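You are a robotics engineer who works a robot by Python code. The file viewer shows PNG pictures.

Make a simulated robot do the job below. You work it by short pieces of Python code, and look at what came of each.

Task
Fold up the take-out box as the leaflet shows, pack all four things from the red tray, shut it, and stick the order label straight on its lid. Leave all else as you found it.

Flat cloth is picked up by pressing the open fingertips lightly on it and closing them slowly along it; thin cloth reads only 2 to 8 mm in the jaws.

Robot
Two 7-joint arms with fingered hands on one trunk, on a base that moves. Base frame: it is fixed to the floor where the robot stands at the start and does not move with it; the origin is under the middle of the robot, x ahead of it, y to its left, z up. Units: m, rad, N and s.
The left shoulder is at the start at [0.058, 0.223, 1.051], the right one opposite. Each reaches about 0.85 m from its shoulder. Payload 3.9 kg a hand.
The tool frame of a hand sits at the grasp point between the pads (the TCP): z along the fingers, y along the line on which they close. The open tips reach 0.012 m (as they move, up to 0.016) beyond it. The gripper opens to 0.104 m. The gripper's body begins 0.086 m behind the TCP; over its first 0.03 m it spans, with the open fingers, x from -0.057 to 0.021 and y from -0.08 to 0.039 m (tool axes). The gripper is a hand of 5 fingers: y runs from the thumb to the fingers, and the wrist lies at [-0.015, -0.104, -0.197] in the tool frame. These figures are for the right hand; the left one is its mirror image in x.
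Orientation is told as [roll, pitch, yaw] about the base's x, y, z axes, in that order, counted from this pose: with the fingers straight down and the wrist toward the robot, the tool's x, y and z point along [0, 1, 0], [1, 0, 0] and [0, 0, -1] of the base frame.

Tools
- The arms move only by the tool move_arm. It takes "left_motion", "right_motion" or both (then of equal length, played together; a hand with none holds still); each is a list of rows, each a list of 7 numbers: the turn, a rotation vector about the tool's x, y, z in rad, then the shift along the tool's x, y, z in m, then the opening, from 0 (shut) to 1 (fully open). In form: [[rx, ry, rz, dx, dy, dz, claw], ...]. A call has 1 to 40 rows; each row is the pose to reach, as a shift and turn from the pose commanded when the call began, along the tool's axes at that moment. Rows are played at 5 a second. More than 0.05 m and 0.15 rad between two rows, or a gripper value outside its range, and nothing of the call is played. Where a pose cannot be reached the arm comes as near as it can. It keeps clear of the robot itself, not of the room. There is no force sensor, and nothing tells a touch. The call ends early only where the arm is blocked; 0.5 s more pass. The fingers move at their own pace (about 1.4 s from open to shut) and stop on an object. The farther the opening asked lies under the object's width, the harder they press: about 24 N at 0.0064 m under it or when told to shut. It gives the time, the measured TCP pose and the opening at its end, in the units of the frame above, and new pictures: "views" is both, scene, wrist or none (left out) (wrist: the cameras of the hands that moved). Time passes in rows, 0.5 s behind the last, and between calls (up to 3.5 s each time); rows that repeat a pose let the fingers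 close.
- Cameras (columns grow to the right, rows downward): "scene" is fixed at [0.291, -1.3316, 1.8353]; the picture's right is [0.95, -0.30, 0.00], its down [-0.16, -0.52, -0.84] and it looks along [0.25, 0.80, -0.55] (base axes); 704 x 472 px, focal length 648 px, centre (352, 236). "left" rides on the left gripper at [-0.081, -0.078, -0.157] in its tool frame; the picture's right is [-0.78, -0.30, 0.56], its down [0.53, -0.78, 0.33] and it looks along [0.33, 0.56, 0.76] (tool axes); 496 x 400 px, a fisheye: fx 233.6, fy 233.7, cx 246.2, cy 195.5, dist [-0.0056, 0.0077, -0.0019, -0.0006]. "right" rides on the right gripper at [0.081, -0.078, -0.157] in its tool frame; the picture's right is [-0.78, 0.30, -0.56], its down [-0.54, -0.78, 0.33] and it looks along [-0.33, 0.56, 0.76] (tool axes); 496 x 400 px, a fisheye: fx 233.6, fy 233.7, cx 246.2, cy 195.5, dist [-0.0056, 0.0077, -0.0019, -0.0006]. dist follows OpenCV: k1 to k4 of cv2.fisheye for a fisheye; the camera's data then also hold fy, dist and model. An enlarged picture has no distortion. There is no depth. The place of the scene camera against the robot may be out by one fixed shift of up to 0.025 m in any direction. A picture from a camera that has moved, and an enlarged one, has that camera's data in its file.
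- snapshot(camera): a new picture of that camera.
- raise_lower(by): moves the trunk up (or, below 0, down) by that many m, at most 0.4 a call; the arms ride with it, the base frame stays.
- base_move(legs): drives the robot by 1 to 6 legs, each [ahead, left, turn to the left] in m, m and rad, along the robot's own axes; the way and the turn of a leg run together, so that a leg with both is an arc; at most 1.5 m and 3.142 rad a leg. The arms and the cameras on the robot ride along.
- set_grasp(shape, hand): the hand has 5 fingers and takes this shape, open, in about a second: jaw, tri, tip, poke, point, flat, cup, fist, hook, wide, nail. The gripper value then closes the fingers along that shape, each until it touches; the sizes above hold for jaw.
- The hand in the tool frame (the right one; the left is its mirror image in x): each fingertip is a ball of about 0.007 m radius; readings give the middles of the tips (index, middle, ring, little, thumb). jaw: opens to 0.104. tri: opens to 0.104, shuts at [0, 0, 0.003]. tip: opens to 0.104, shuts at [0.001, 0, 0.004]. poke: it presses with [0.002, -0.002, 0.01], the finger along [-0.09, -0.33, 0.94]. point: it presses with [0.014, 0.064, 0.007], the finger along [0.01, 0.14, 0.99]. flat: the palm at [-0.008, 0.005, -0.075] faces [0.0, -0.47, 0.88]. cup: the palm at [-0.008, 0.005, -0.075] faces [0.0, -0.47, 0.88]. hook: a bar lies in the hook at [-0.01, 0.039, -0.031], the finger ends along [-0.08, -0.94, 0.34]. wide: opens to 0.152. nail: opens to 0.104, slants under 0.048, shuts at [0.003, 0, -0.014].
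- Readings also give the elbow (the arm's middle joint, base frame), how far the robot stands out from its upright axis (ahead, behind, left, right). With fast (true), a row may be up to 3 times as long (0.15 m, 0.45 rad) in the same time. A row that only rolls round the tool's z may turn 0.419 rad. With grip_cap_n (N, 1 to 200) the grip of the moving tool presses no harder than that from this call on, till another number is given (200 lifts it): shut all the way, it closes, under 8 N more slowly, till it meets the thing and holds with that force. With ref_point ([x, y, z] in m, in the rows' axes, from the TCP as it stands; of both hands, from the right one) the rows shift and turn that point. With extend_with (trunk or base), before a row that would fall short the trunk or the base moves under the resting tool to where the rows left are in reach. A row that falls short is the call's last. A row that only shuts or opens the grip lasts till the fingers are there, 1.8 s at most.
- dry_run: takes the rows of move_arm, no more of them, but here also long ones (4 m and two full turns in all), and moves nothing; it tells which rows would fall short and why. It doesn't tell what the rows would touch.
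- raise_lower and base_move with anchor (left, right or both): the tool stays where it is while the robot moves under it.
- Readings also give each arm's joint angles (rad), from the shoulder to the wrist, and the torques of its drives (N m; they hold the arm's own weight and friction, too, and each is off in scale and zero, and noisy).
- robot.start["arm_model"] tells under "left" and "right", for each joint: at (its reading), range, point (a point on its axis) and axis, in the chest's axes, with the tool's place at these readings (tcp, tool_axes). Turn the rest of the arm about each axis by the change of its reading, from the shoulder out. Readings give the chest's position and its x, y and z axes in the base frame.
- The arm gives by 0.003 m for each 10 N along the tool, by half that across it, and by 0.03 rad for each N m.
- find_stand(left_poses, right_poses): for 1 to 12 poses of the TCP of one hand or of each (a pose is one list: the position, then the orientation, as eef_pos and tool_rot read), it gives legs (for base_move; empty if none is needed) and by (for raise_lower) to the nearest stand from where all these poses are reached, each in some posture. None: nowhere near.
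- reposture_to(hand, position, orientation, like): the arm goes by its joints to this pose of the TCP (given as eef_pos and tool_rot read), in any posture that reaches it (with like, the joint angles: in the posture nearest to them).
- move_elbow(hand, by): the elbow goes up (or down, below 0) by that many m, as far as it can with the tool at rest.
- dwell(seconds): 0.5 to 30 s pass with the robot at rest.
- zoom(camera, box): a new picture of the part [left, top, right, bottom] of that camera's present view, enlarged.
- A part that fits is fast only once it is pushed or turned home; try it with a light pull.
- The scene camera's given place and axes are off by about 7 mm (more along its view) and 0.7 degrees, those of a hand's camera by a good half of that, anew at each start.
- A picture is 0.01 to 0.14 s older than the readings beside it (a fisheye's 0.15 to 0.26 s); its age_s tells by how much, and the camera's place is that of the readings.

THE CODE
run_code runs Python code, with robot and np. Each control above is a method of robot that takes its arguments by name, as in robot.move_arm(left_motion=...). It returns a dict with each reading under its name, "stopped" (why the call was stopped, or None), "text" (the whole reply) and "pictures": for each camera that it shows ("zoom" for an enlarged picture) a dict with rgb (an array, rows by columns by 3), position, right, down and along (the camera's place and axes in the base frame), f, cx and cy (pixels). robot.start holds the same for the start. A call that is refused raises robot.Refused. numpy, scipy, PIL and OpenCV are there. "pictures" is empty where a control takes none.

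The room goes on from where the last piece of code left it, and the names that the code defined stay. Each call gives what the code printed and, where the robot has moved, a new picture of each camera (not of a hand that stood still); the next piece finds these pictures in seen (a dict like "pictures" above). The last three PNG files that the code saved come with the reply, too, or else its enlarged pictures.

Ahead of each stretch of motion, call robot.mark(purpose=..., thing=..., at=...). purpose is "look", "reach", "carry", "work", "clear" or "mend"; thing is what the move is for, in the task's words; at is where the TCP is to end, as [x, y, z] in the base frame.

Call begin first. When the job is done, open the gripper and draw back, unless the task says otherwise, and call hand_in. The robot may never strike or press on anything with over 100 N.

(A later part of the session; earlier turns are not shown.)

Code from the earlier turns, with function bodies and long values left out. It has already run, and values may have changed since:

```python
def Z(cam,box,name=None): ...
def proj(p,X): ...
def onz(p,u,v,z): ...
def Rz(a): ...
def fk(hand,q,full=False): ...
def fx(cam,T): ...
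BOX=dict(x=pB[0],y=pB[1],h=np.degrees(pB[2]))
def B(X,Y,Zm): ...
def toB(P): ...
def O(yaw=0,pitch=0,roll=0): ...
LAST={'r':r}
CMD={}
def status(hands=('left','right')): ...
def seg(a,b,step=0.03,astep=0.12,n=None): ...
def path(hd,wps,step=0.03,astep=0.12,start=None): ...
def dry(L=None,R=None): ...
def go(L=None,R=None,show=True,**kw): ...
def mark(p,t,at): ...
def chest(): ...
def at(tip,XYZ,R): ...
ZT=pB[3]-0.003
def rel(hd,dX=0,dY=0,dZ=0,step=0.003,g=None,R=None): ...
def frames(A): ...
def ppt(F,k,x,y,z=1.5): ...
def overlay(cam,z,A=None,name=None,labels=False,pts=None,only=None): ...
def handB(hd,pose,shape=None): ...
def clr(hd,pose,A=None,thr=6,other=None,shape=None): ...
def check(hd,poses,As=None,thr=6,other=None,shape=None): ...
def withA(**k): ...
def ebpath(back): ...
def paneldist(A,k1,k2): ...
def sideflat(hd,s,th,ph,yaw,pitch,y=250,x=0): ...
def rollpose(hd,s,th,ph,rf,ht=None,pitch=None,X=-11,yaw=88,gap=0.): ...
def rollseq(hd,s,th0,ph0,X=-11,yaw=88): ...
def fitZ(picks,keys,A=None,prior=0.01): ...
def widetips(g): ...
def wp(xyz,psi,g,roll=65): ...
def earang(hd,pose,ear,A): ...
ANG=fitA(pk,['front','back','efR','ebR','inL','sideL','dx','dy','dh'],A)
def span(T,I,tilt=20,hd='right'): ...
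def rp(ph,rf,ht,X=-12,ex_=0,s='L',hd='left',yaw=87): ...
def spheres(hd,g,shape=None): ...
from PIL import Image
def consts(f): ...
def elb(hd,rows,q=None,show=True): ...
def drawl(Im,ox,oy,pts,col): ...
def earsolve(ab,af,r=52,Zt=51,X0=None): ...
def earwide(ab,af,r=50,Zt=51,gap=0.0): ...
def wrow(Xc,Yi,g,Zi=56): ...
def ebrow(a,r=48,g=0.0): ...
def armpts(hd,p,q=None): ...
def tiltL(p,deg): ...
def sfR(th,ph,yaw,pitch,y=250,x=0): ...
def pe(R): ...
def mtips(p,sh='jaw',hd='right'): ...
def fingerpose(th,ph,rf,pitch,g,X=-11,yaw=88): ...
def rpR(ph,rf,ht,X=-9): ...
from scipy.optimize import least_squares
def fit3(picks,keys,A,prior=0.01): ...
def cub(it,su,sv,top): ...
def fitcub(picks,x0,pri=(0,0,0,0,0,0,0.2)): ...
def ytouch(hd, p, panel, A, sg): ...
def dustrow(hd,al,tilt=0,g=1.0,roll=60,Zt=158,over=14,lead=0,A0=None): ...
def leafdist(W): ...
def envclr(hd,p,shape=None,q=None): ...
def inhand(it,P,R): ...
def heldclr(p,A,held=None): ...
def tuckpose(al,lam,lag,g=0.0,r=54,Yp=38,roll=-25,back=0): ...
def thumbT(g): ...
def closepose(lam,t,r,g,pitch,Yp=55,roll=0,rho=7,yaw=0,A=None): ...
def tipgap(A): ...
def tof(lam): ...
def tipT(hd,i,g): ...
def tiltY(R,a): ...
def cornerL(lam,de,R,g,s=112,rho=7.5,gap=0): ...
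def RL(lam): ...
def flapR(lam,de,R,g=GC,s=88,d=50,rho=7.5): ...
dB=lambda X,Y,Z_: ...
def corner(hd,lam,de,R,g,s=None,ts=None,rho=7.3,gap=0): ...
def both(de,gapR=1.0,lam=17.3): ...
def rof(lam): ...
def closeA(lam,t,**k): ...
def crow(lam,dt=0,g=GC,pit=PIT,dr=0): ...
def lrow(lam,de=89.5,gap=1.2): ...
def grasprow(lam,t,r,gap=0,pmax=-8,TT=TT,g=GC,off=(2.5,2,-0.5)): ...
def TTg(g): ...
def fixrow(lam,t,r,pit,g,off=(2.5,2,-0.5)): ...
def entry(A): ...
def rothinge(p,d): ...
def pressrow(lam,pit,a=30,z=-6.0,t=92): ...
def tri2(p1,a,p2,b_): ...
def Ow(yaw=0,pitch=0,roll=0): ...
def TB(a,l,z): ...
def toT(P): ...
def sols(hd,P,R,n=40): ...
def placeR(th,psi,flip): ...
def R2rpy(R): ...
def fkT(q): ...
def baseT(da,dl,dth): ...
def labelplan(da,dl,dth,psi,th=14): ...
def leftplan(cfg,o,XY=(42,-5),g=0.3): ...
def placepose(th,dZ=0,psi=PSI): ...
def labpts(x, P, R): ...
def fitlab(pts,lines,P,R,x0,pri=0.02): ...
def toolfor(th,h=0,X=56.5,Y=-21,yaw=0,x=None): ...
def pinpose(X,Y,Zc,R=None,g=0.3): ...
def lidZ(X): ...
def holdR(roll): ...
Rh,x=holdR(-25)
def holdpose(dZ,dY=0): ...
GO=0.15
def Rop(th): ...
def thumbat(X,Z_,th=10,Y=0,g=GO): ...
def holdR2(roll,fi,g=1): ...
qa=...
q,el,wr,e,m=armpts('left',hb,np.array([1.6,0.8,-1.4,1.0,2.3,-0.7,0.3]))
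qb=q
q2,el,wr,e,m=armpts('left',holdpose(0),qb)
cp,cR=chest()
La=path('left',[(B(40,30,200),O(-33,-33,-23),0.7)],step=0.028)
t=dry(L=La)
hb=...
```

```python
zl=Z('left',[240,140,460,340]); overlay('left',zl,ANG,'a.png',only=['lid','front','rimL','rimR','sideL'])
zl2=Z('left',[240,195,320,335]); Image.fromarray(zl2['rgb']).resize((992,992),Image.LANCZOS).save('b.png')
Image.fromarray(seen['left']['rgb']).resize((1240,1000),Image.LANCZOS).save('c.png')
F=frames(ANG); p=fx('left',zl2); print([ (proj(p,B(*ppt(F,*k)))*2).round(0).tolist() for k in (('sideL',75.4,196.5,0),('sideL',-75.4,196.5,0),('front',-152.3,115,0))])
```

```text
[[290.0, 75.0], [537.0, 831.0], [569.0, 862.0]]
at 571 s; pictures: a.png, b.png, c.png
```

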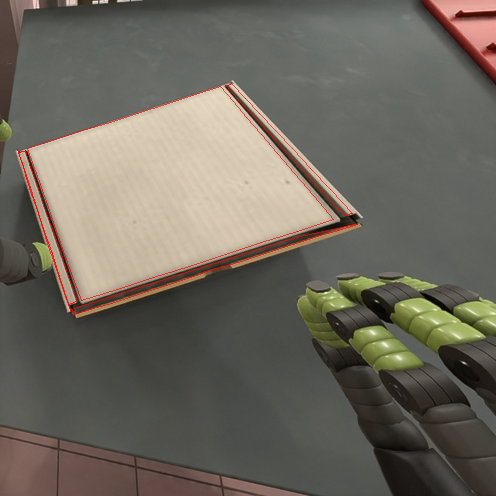

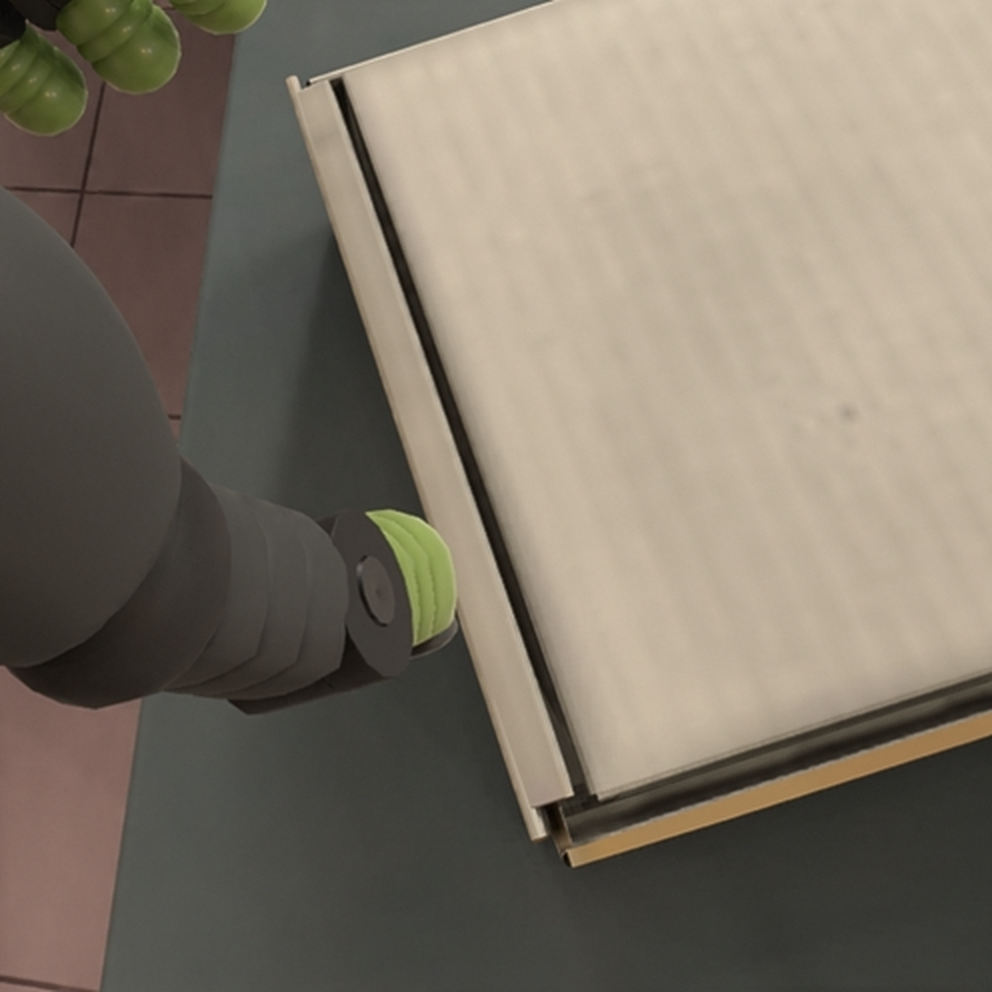

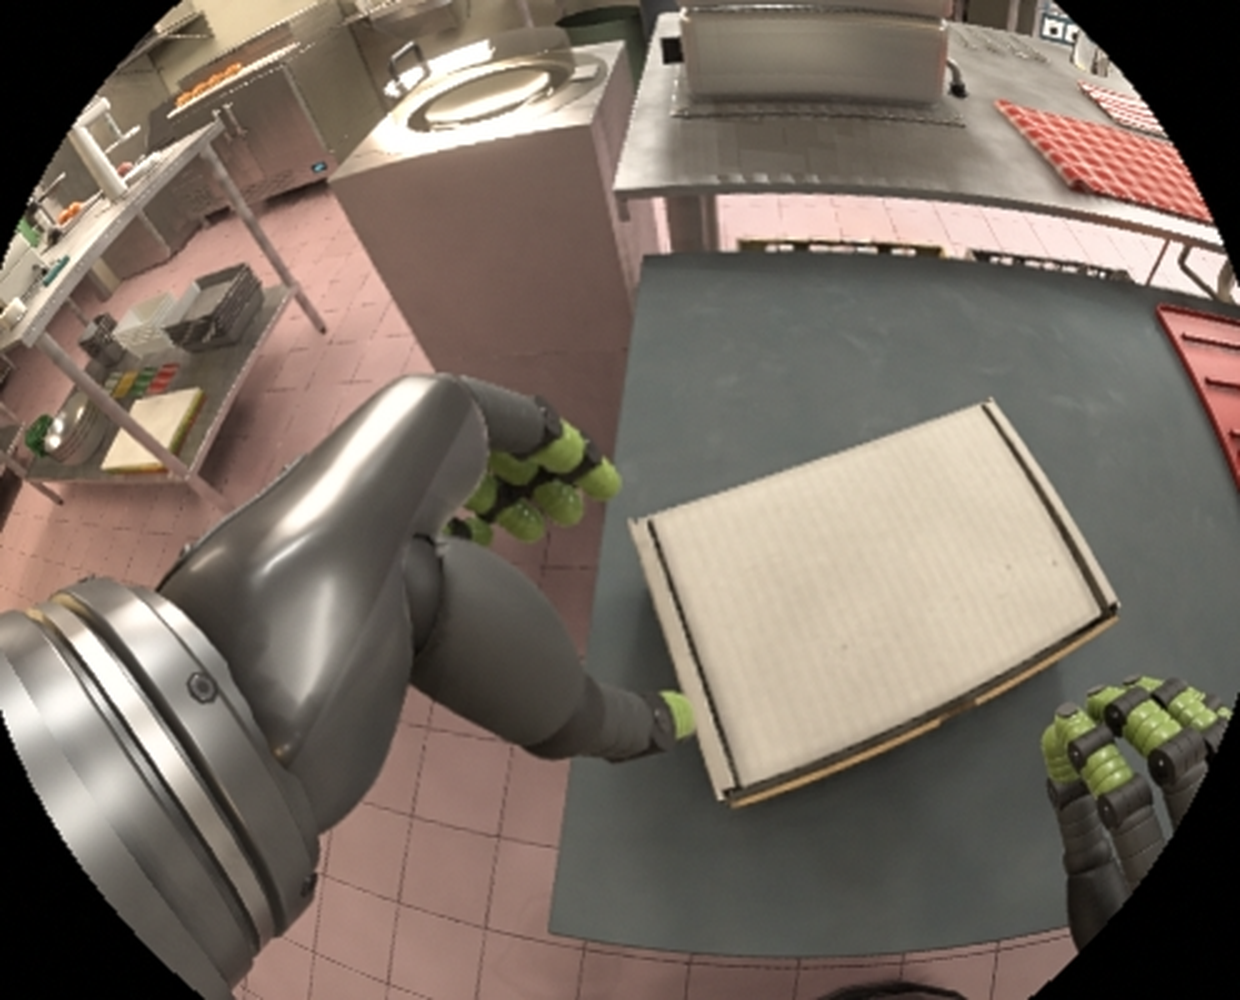

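```python
L1=path('left',[(holdpose(25,1)[0],Rh,1.0,0.018),(holdpose(4,-0.3)[0],Rh,1.0,0.008),(holdpose(-7,-0.3)[0],Rh,1.0,0.003)])
R1=path('right',[thumbat(-112,92,13)+(0.012,),thumbat(-94,77.3)+(0.01,),thumbat(-87,77.3)+(0.004,)])
check('right',R1,[ANG]*len(R1),8,other=L1)
t=dry(L=L1,R=R1)
if t.startswith('every'):
    mark('mend','box lid (open it to look for the label)',R1[-1][0]); go(L=L1,R=R1,grip_cap_n=200)
    zl=Z('left',[200,150,320,310],'a.png'); zr=Z('right',[195,215,265,285],'b.png'); zl2=Z('left',[330,200,480,330],'c.png')
```

```text
5 [-92.   2.  93.] {'front': 'thumb_tip 5'}
6 [-89.   2.  93.] {'front': 'thumb_tip 2', 'lid': 'thumb_tip 7', 'tuck': 'thumb_tip 7'}
7 [-85.   2.  93.] {'front': 'thumb_tip -1', 'lid': 'thumb_tip 4', 'tuck': 'thumb_tip 4'}
every row is in reach
left fingertips at the last pose, as now bent (base frame): [[0.552, 0.663, 0.872], [0.542, 0.674, 0.865], [0.53, 0.687, 0.861], [0.518, 0.7, 0.867], [0.485, 0.607, 0.872]]
right fingertips at the last pose, as now bent (base frame): [[0.532, 0.5, 0.897], [0.543, 0.488, 0.897], [0.55, 0.473, 0.898], [0.552, 0.453, 0.901], [0.531, 0.493, 0.87]]
t 573.2 stopped None
left tcp [ -1.4 121.2  86.5] err [0.7 0.3 2.7] rot err [-0.2 -0.1  0.1] w 0.101 q [ 1.78  0.89 -1.64  1.33  1.35 -0.82  1.05]
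   index [ 59.8 118.   86.1] middle [ 57.7 132.8  77.5] thumb [-62.3 116.5  87.1] tq [10.0, -1.15, 3.65, 0.94, -0.01, 0.11, -0.11]
right tcp [-86.2   0.7  94.8] err [-1.1 -1.3  1.4] rot err [-0.1 -0.   0.4] w 0.0145 q [ 1.22 -0.03 -1.62  1.17 -1.12 -1.15  2.09]
   index [-80.1   6.9 109. ] middle [-79.7 -10.8 109.1] thumb [-86.6   0.3  78.2] tq [15.73, -3.45, 6.42, 2.36, -0.86, -0.45, -0.01]
at 573 s; pictures: scene, right, left, a.png, b.png, c.png
```

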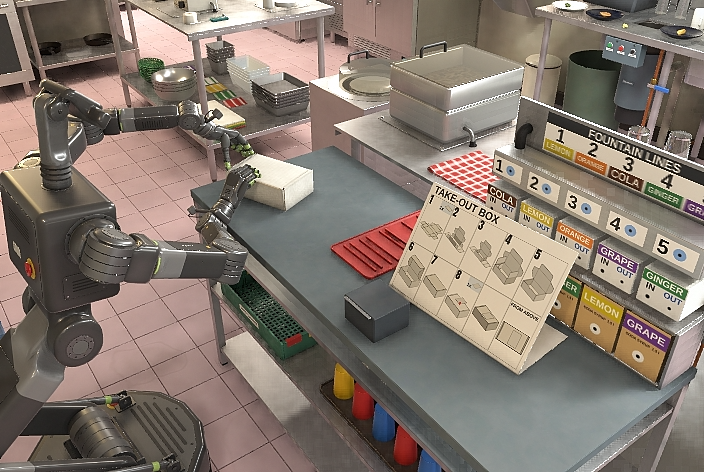

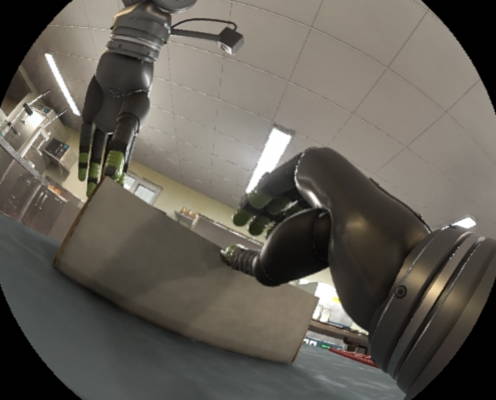

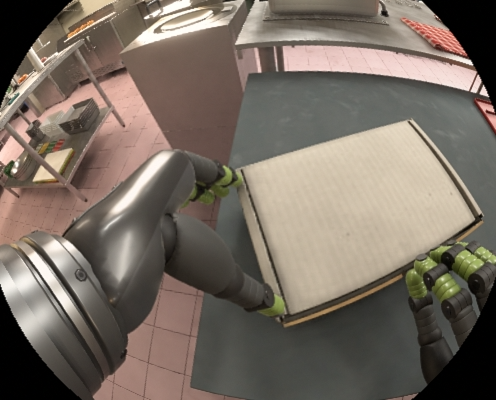

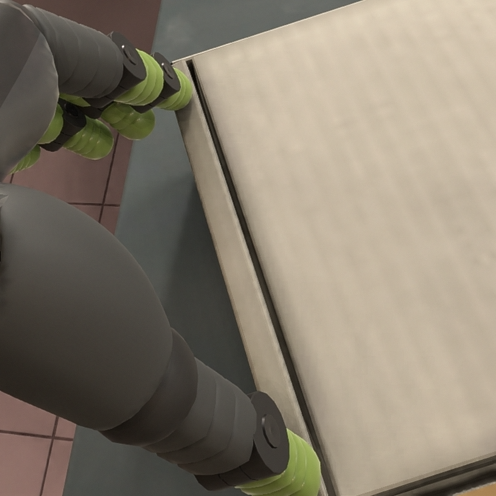

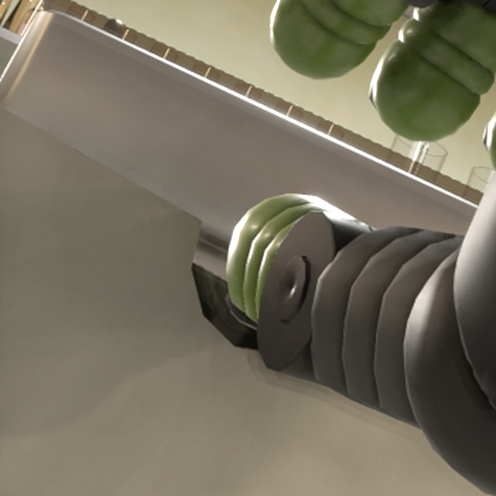

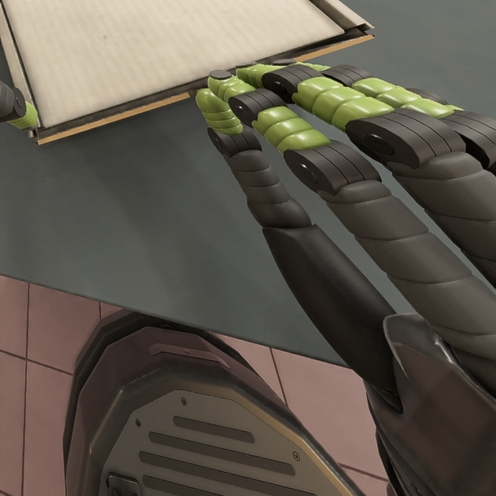

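```python
L1=rel('left',0,0,-3.5,step=0.002)
Pr,Rr_,_=CMD['right']
R1=[(Pr+dB(x,0,z),Rr_,GO) for x,z in ((1,-1),(3.5,-1.4),(6,-1.4),(8.5,-1.4),(11,-1.4))]
t=dry(L=L1,R=R1)
if t.startswith('every'):
    go(L=L1,R=R1)
    zr=Z('right',[195,215,265,285],'b.png'); zl2=Z('left',[370,230,460,310],'c.png'); zl=Z('left',[230,110,490,340]); overlay('left',zl,ANG,'a.png',only=['lid','front','rimL','rimR'])
```

```text
every row is in reach
left fingertips at the last pose, as now bent (base frame): [[0.565, 0.676, 0.87], [0.553, 0.685, 0.861], [0.542, 0.697, 0.857], [0.525, 0.712, 0.869], [0.473, 0.595, 0.871]]
right fingertips at the last pose, as now bent (base frame): [[0.54, 0.508, 0.897], [0.551, 0.495, 0.897], [0.559, 0.48, 0.897], [0.561, 0.461, 0.901], [0.539, 0.499, 0.866]]
t 574.8 stopped None
left tcp [ -1.4 121.7  86.5] err [0.7 0.7 6.2] rot err [-0.2 -0.4  0.2] w 0.097 q [ 1.77  0.89 -1.64  1.33  1.35 -0.82  1.05]
   index [ 55.9 118.   86.4] middle [ 57.6 133.3  77.7] thumb [-62.4 116.8  86.9] tq [8.52, -2.27, 2.4, 0.75, 0.1, -0.27, -0.19]
right tcp [-78.2   0.3  93.7] err [-4.2 -1.7  1.7] rot err [-0.2  0.   0.3] w 0.014 q [ 1.22 -0.05 -1.61  1.1  -1.13 -1.13  2.13]
   index [-72.1   6.5 107.9] middle [-71.7 -11.2 108. ] thumb [-77.7  -0.9  78.5] tq [16.08, -3.05, 5.84, 1.01, -0.61, -0.13, 0.06]
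at 575 s; pictures: scene, right, b.png, c.png, a.png
```

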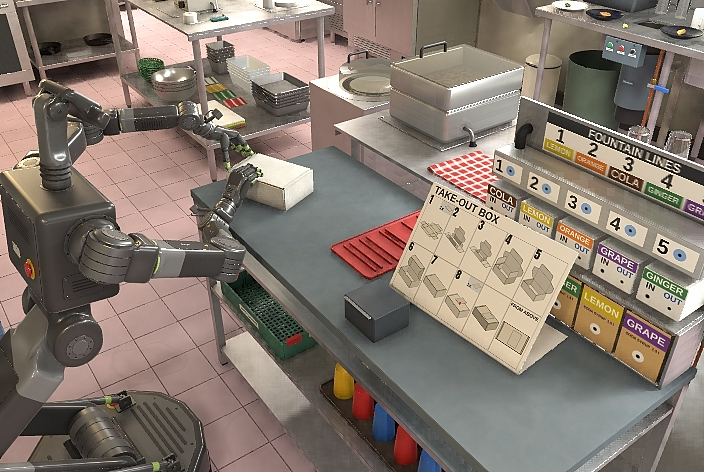

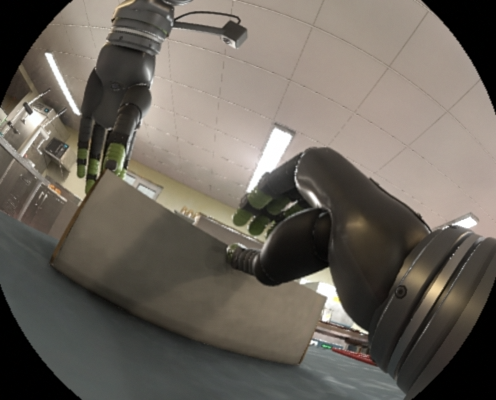

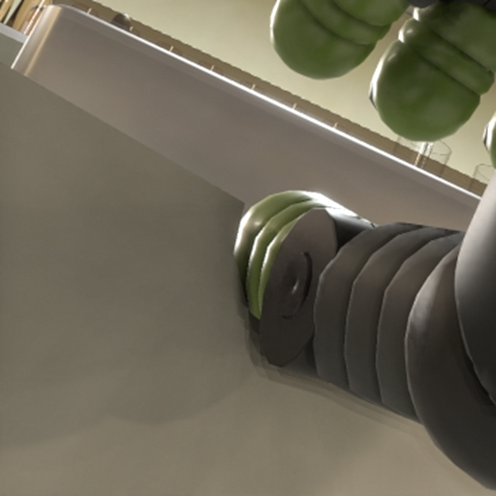

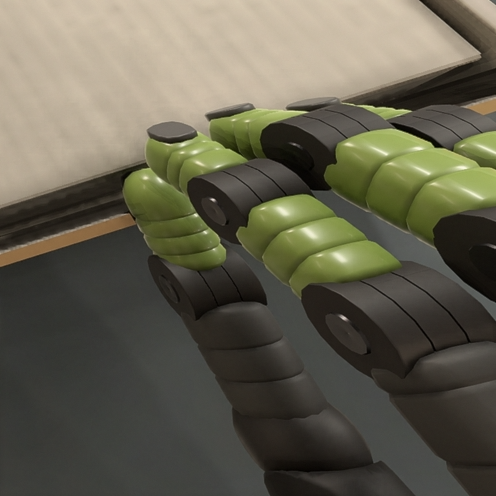

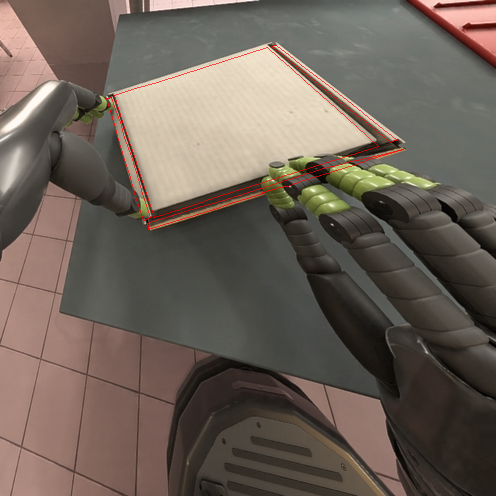

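```python
Pr,Rr_,_=CMD['right']
R1=[(Pr+dB(x,0,z),Rr_,GO) for x,z in ((0.2,2),(0.4,4.5),(0.6,7),(0.8,10),(1.1,13),(1.5,16))]
t=dry(R=R1)
if t.startswith('every'):
    go(R=R1)
    zr=Z('right',[165,200,295,330],'b.png'); zl2=Z('left',[370,220,470,310],'c.png'); zs=Z('scene',[235,140,322,200],'a.png')
```

```text
every row is in reach
right fingertips at the last pose, as now bent (base frame): [[0.541, 0.509, 0.913], [0.552, 0.496, 0.913], [0.56, 0.481, 0.913], [0.562, 0.462, 0.917], [0.541, 0.499, 0.883]]
t 576.6 stopped None
right tcp [-74.9   0.7 109.6] err [-2.3 -1.3  1.6] rot err [ 0.2 -0.1  0.5] w 0.015 q [ 1.24 -0.04 -1.59  1.13 -1.12 -1.12  2.09]
   index [-68.8   6.9 123.8] middle [-68.4 -10.8 123.9] thumb [-74.8   2.3  93.4] tq [16.02, -2.21, 6.18, 2.07, -1.02, -0.47, 0.07]
at 579 s; pictures: scene, right, left, b.png, c.png, a.png
```

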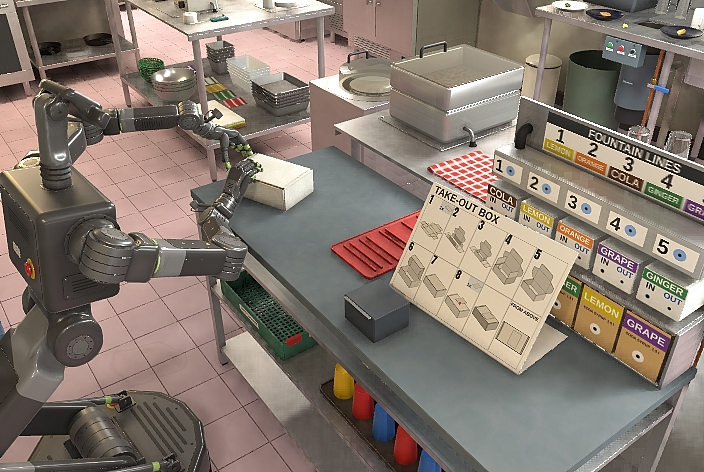

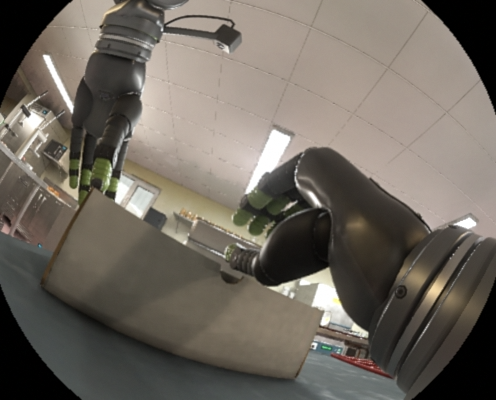

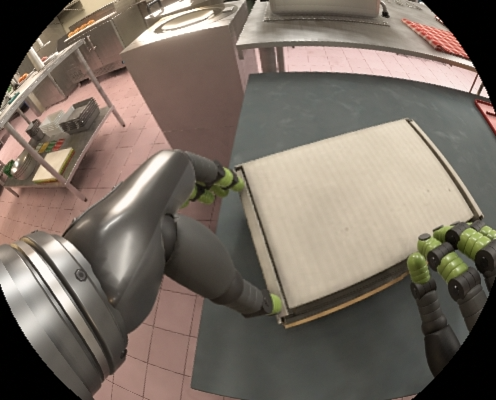

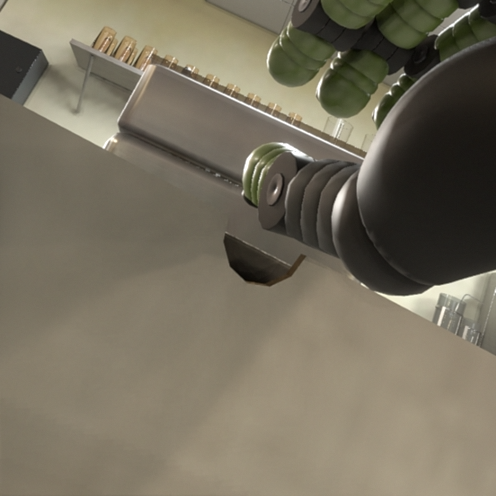

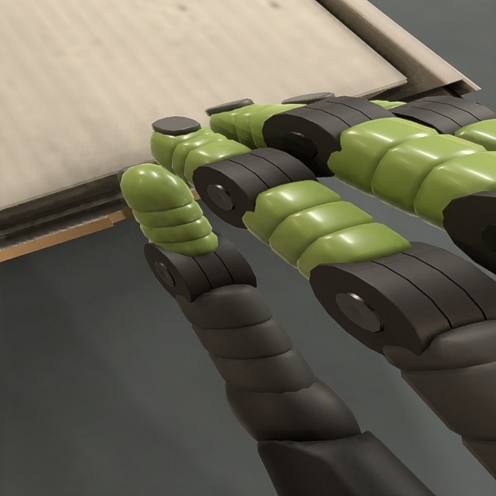

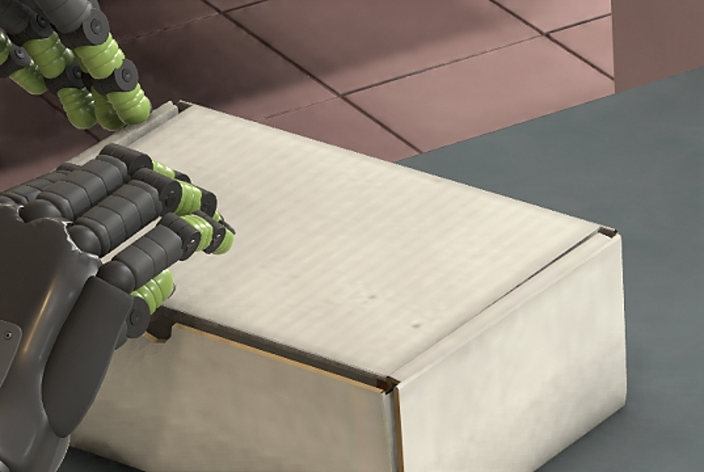

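```python
zl=Z('left',[255,270,335,340],'a.png'); zs=Z('scene',[270,160,320,195],'b.png'); zr=Z('right',[205,250,255,300],'c.png')
for lam,bk in ((95.5,86.5),(93.5,86.5)):
    F=frames(withA(lid=lam,back=bk)); print(lam,ppt(F,'tuck',298,0,0).round(1),proj(fx('left',zl),B(*ppt(F,'lid',298,106.5,0))).round(0),proj(fx('scene',zs),B(*ppt(F,'lid',298,-106.5,0))).round(0),proj(fx('scene',zs),B(*ppt(F,'lid',152.7,-106.5,0))).round(0),proj(fx('right',zr),B(*ppt(F,'tuck',298,0,0))).round(0))
print([proj(fx('right',zr),B(*ppt(F,*k))).round(0) for k in (('front',-152.3,10.6,0),('front',-152.3,-10.6,0),('front',-141.7,0,0))],proj(fx('left',zl),B(*ppt(F,'front',-152.3,115,0))).round(0),proj(fx('scene',zs),B(*ppt(F,'front',-152.3,-115,0))).round(0))
```

```text
95.5 [-67.6   0.   74.7] [201. 224.] [188. 381.] [553. 114.] [180. 242.]
93.5 [-67.7   0.   79.8] [201. 222.] [187. 362.] [554. 113.] [203. 191.]
[array([165., 158.]), array([349., 255.]), array([207., 320.])] [181. 362.] [178. 406.]
at 582 s; pictures: a.png, b.png, c.png
```

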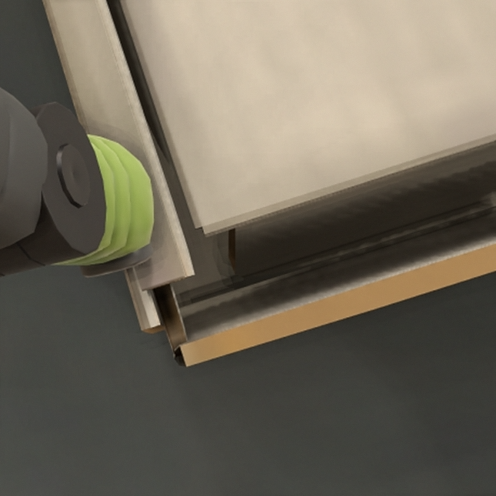

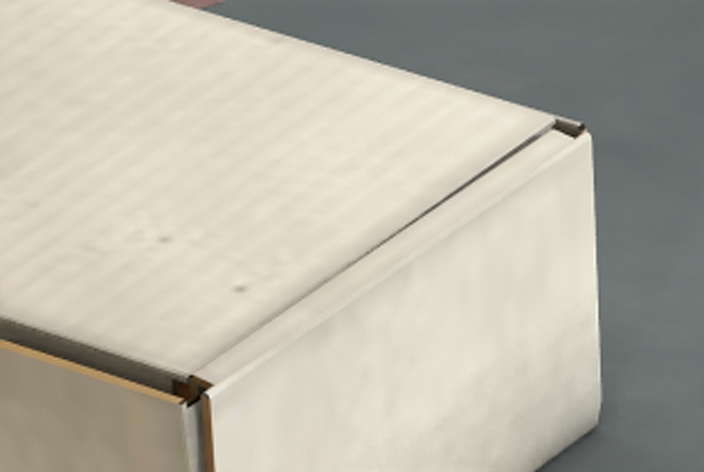

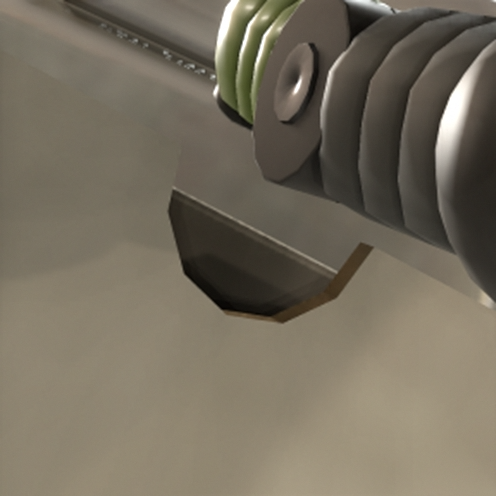

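```python
ANG.update(back=86.5,lid=94.9,tuck=84)
def thumbat(X,Z_,th=10,Y=0,g=GO): R=Rop(th); return (at(thumbT(g),(X,Y,Z_),R)+dB(1.5,1.3,-1.2),R,g)
R1=path('right',[thumbat(-79,95,22)+(0.01,),thumbat(-79,88,35)+(0.01,),thumbat(-78,78,35)+(0.004,),thumbat(-76.5,75.8,35)+(0.002,),thumbat(-71.5,75.8,35)+(0.0025,)],astep=0.1)
print(len(R1),clr('right',R1[-1],ANG,20,CMD['left']),armpts('right',R1[-1]))
t=dry(R=R1)
if t.startswith('every'):
    go(R=R1); status(['left'])
    zr=Z('right',[195,215,265,285],'b.png'); zl2=Z('left',[370,220,470,310],'c.png'); zs=Z('scene',[270,160,320,195],'a.png')
```

```text
13 {'front': 'thumb_tip -2, thumb 0', 'lid': 'thumb_tip -6, thumb 9, middle_tip 12', 'tuck': 'thumb_tip -6, thumb 9, middle_tip 17'} (array([ 1.36347674, -0.01652591, -1.53523679,  1.25974768, -0.45549663,
       -0.98466213,  1.68327958]), array([-468., -253.,  146.]), array([-285.,  -14.,  117.]), 0.1, 0.38)
every row is in reach
right fingertips at the last pose, as now bent (base frame): [[0.553, 0.518, 0.89], [0.564, 0.505, 0.89], [0.572, 0.491, 0.892], [0.576, 0.473, 0.901], [0.542, 0.502, 0.865]]
t 587.7 stopped None
right tcp [-66.2  -1.5  91.4] err [-2.9 -2.8  2.2] rot err [ 0.2 -0.2  0.2] w 0.0168 q [ 1.32  0.   -1.47  1.31 -0.48 -0.98  1.62]
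   index [-54.6   4.7 101.7] middle [-54.4 -13.  101.7] thumb [-73.2  -0.8  76.6] tq [15.99, -1.69, 6.39, 0.69, -0.99, 0.04, 0.08]
t 587.7 stopped None
left tcp [ -0.9 122.5  87.9] err [1.2 1.5 7.6] rot err [ 0.  -0.7  0.2] w 0.0916 q [ 1.81  0.89 -1.69  1.34  1.36 -0.8   1.06]
   index [ 50.3 117.2  85.2] middle [ 58.3 134.1  79.4] thumb [-57.4 118.6  87.1] tq [7.9, -3.67, 2.19, 1.28, 0.39, -0.1, -0.07]
at 590 s; pictures: scene, right, b.png, c.png, a.png
```

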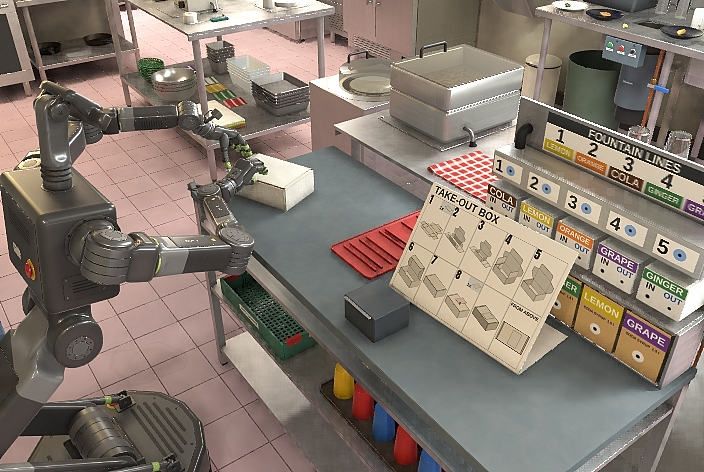

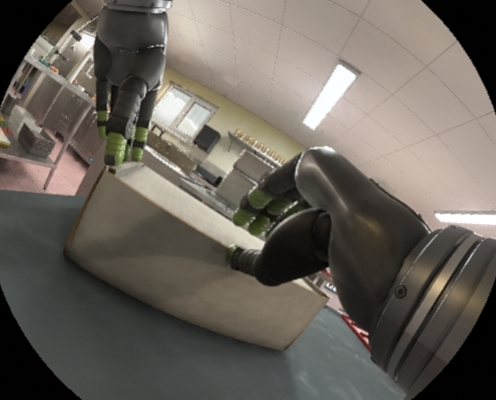

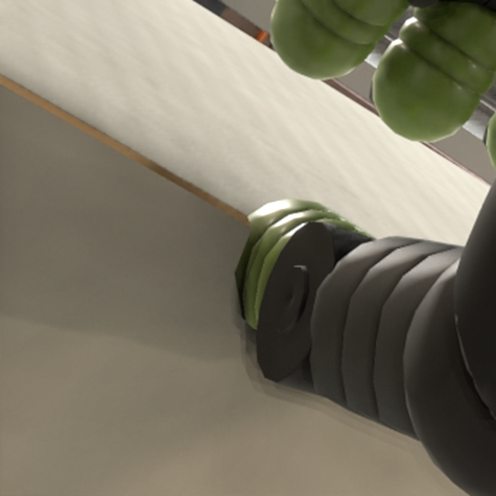

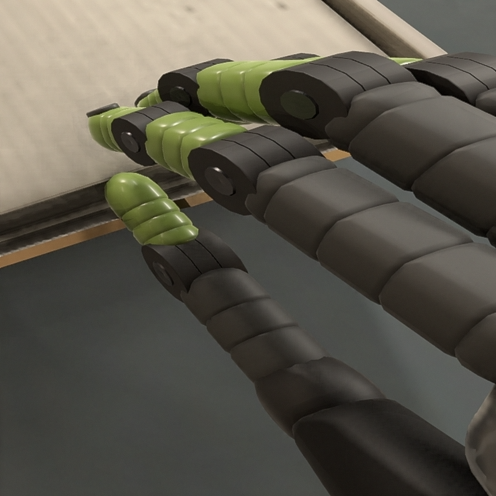

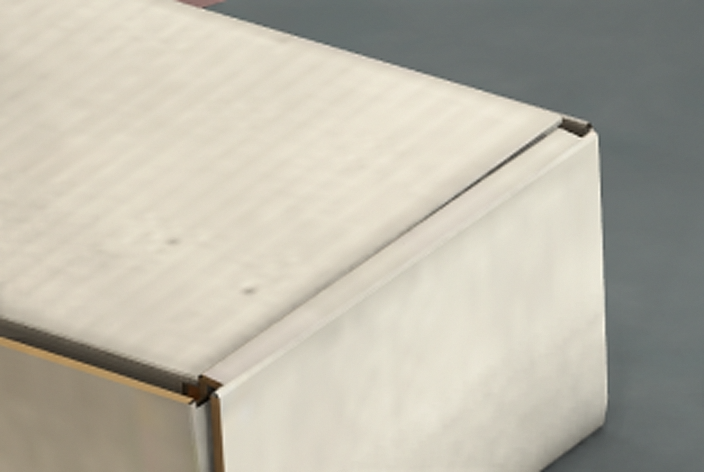

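```python
Pr,Rr_,_=CMD['right']
R1=[(Pr+dB(x,0,z),Rr_,GO) for x,z in ((1.2,0.5),(1.8,2.5),(2.1,5),(2.4,8),(2.7,11),(3.1,14),(3.6,17))]
t=dry(R=R1)
if t.startswith('every'):
    go(R=R1)
    zr=Z('right',[165,200,295,330],'b.png'); zl2=Z('left',[370,210,470,300],'c.png'); zs=Z('scene',[235,140,322,200],'a.png')
```

```text
every row is in reach
right fingertips at the last pose, as now bent (base frame): [[0.555, 0.52, 0.907], [0.567, 0.507, 0.907], [0.575, 0.493, 0.909], [0.579, 0.475, 0.918], [0.545, 0.503, 0.882]]
t 594.0 stopped None
right tcp [-60.5  -0.2 107.4] err [-0.8 -1.5  1.2] rot err [ 0.2 -0.2  0.2] w 0.0169 q [ 1.35 -0.   -1.45  1.31 -0.45 -0.98  1.58]
   index [-48.9   6.  117.7] middle [-48.6 -11.7 117.7] thumb [-67.9   0.5  93.1] tq [17.1, -2.25, 7.07, 1.66, -1.35, 0.13, 0.11]
at 596 s; pictures: scene, right, b.png, c.png, a.png
```

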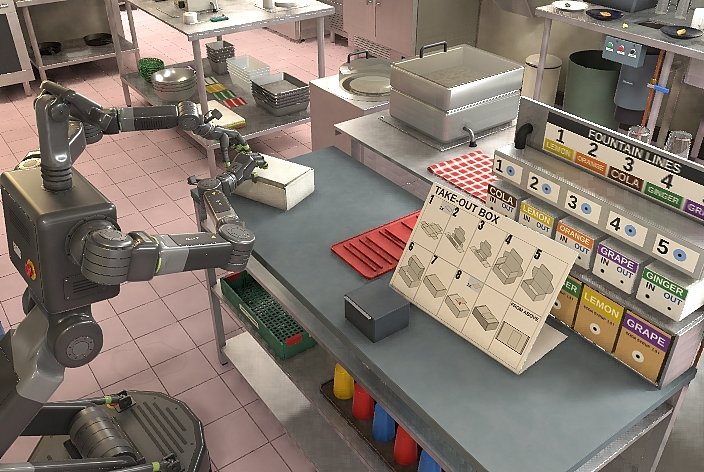

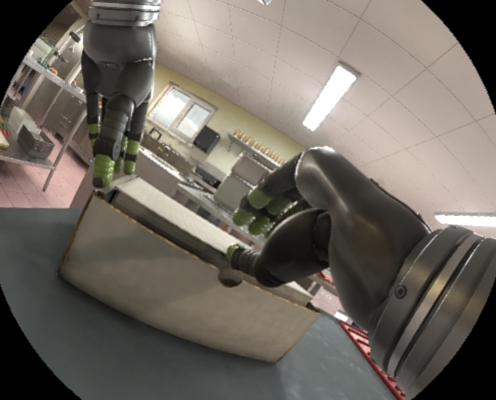

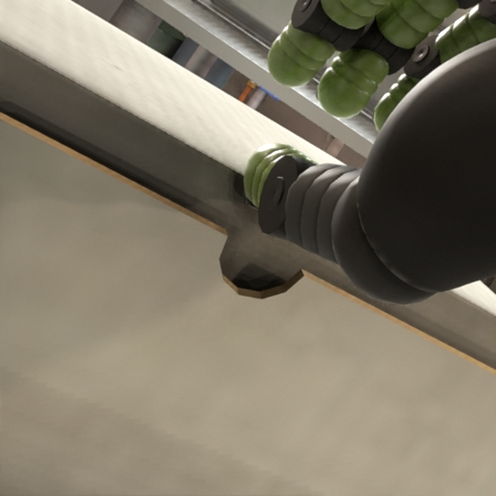

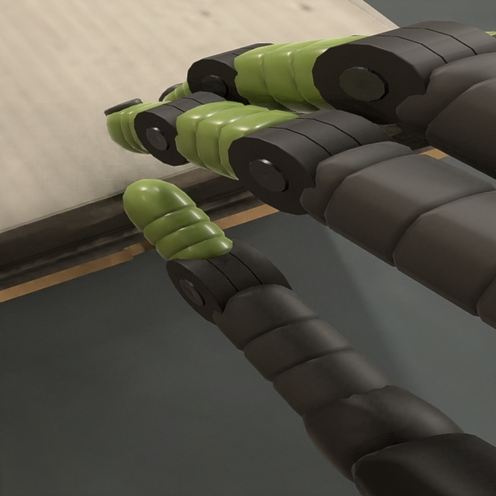

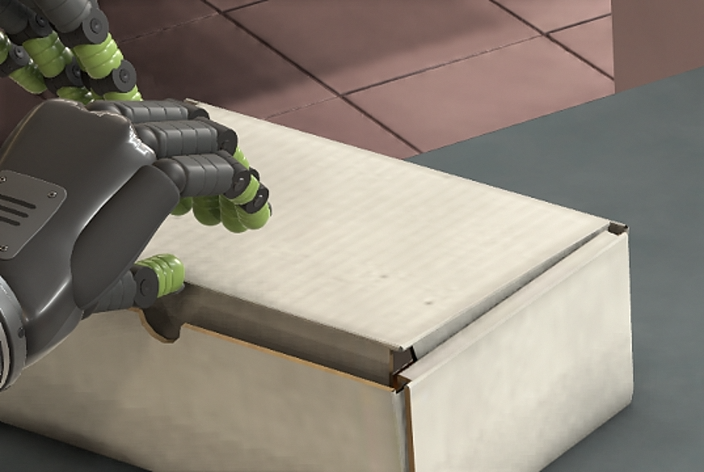

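```python
zl=Z('left',[225,140,345,340],'a.png')
pk=[('scene',zs,402,348,'lid',298,-106.5,0),('scene',zs,609,224,'lid',152.7,-106.5,0),('scene',zs,392,391,'front',-152.3,-115,0),('scene',zs,628,234,'sideR',75.4,-196.5,0),('scene',zs,632,402,'sideR',75.4,-117,0),('scene',zs,410,383,'sideR',-75.4,-196.5,0),
('right',zr,226,234,'front',-152.3,10.6,0),('right',zr,301,273,'front',-152.3,-10.6,0)]
A2=fit3(pk,['dx','dy','dh','back','lid','front'],withA(lid=89),0.03)
overlay('left',zl,A2,'b.png',only=['lid','front','rimL']); F=frames(A2); print(ppt(F,'tuck',298,0,0).round(1),ppt(F,'lid',152.7,0,1.5).round(1)); status()
```

```text
{'dx': 2.7, 'dy': -2.6, 'dh': 0.5, 'back': 85.6, 'lid': 91.3, 'front': 86.4} res [1.4 1.6 0.6 0.8 0.9 1.  0.6 0.2]
[-63.6  -3.2  87.7] [82.9 -1.9 79.7]
t 594.0 stopped None
left tcp [ -0.7 122.5  86.7] err [1.4 1.5 6.4] rot err [ 0.1 -0.8  0.3] w 0.0916 q [ 1.81  0.89 -1.69  1.34  1.36 -0.8   1.07]
   index [ 50.6 118.8  85.2] middle [ 58.4 134.2  78.4] thumb [-57.3 118.5  85.8] tq [8.05, -2.99, 1.98, 1.53, 0.44, -0.36, -0.11]
right tcp [-60.5  -0.2 107.4] err [-0.8 -1.5  1.2] rot err [ 0.2 -0.2  0.2] w 0.0169 q [ 1.35 -0.   -1.45  1.31 -0.45 -0.98  1.58]
   index [-48.9   6.  117.7] middle [-48.6 -11.7 117.7] thumb [-67.9   0.5  93.1] tq [17.1, -2.25, 7.07, 1.66, -1.35, 0.13, 0.11]
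at 598 s; pictures: a.png, b.png
```

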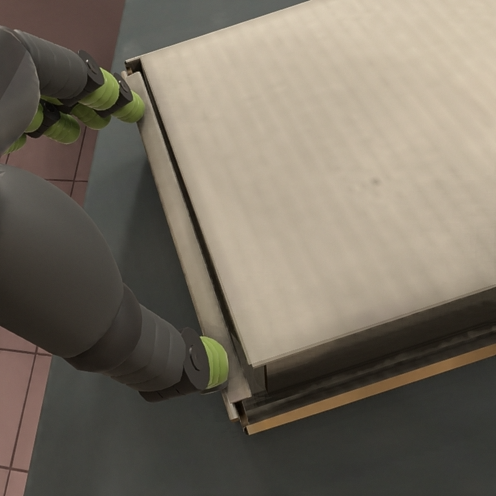

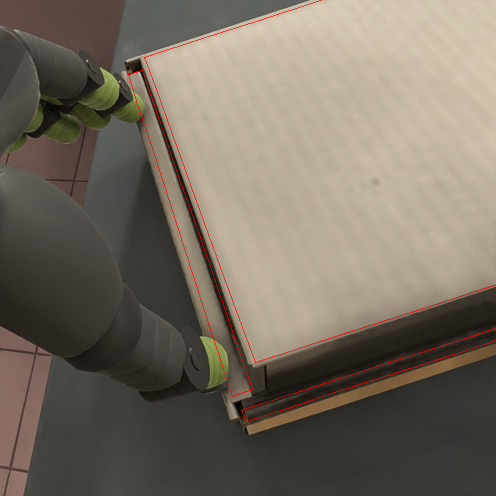

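```python
ANG.update(dx=1.8,dy=-1.5,dh=0.5,back=85.6,lid=91.3,tuck=84)
Hx,Hz=82.0,79.7
def arc(X,Z_,a,extra=0):
    v=np.array([X-Hx,Z_-Hz]); r=np.linalg.norm(v)-extra; t0=np.arctan2(v[1],-v[0])+np.radians(a); return Hx-r*np.cos(t0),Hz+r*np.sin(t0)
R1=path('right',[thumbat(-76,92,35,-2)+(0.005,),thumbat(-77,79,35,-2)+(0.005,),thumbat(-69.5,79,35,-2)+(0.003,)])
R1+=[thumbat(*arc(-69.5,79,a,e),35,-2) for a,e in ((0.8,0.5),(2,0.8),(3.5,1),(5.5,1.2),(8,1.5),(10.5,1.7),(13,2),(15.5,2.2),(17.5,2.4),(19,2.5))]
A=withA(lid=72.3,tuck=92); print(clr('right',R1[-1],A,12,CMD['left']),clr('left',CMD['left'],A,6))
t=dry(R=R1)
if t.startswith('every'):
    go(R=R1); status(['left'])
    zs=Z('scene',[250,130,322,200],'a.png'); zl=Z('left',[225,140,425,340],'b.png'); zr=Z('right',[100,180,340,380],'c.png')
```

```text
{'lid': 'thumb_tip -1, thumb 9, middle_tip 10', 'tuck': 'thumb_tip -8, thumb 8, middle_tip 11'} {'lid': 'index_tip 5', 'efL': 'thumb_tip -5', 'ebL': 'index_tip -6', 'dustL': 'index_tip 2', 'sideL': 'index_tip -9, thumb_tip -8, index 4', 'rimL': 'index_tip -8, thumb_tip -7, index 4', 'inL': 'index_tip -2, thumb_tip -1'}
every row is in reach
right fingertips at the last pose, as now bent (base frame): [[0.563, 0.524, 0.942], [0.575, 0.512, 0.942], [0.583, 0.497, 0.944], [0.587, 0.479, 0.952], [0.553, 0.508, 0.917]]
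t 604.5 stopped None
right tcp [-54.1  -1.5 144. ] err [-3.3 -0.8  3. ] rot err [ 0.1 -0.2  0.3] w 0.0154 q [ 1.42 -0.01 -1.43  1.32 -0.35 -0.98  1.53]
   index [-42.6   4.8 154.3] middle [-42.3 -12.9 154.3] thumb [-60.9  -1.5 128.7] tq [17.66, -0.98, 7.6, 1.66, -1.13, 0.16, 0.05]
t 604.5 stopped None
left tcp [ -1.7 122.6  85.5] err [0.4 1.6 5.2] rot err [-0.2 -0.3  0.1] w 0.0953 q [ 1.81  0.89 -1.69  1.33  1.37 -0.8   1.06]
   index [ 56.9 118.9  84.8] middle [ 57.4 134.1  76.6] thumb [-58.  117.3  84.3] tq [8.75, -2.79, 2.66, 1.42, 0.36, -0.13, -0.16]
at 607 s; pictures: scene, right, a.png, b.png, c.png
```

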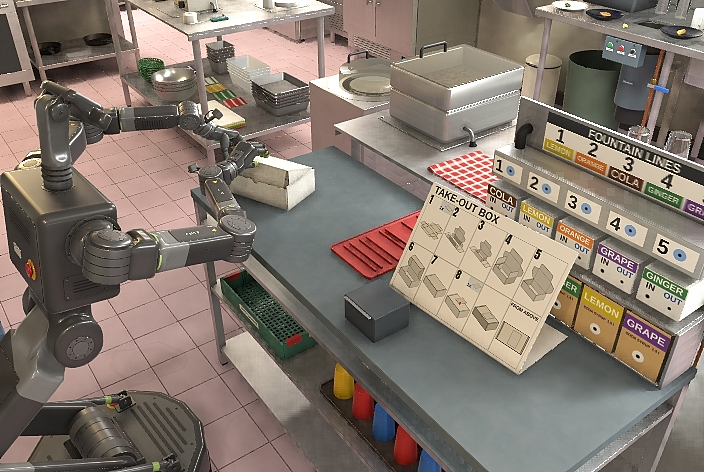

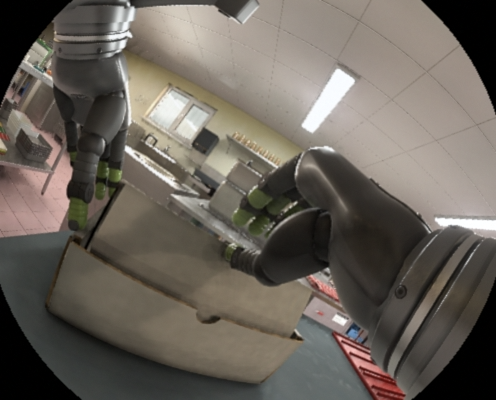

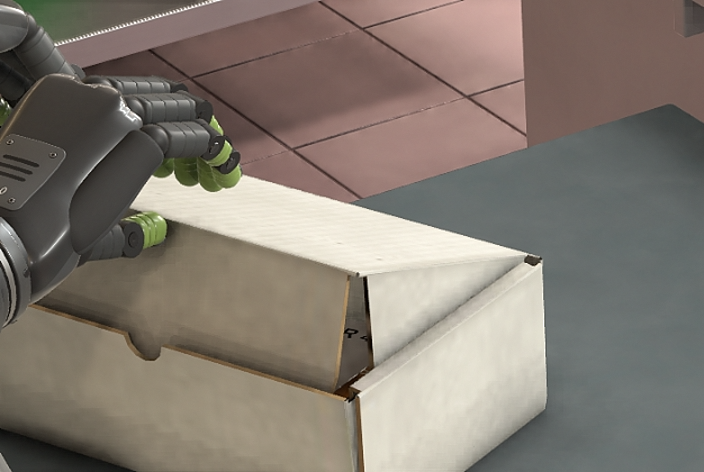

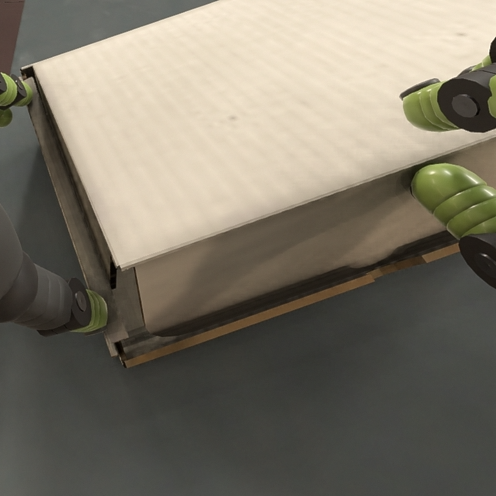

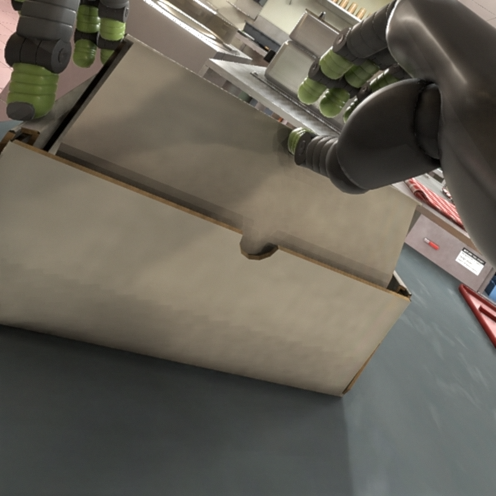

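```python
zs=Z('scene',[272,165,302,195],'a.png'); p=fx('scene',zs); print(zs['rgb'].shape)
for u,v in ((200,230),):
    for z in (30,50,70): print(z,toB(onz(p,u,v,ZT+z/1000)).round(0))
a=zs['rgb'].astype(float); Image.fromarray(np.clip((a/255)**0.6*255,0,255).astype(np.uint8)).resize((944,944),Image.LANCZOS).save('b.png')
```

```text
(472, 704, 3)
30 [36. -2. 30.]
50 [  7. -26.  50.]
70 [-21. -50.  70.]
at 609 s; pictures: a.png, b.png
```

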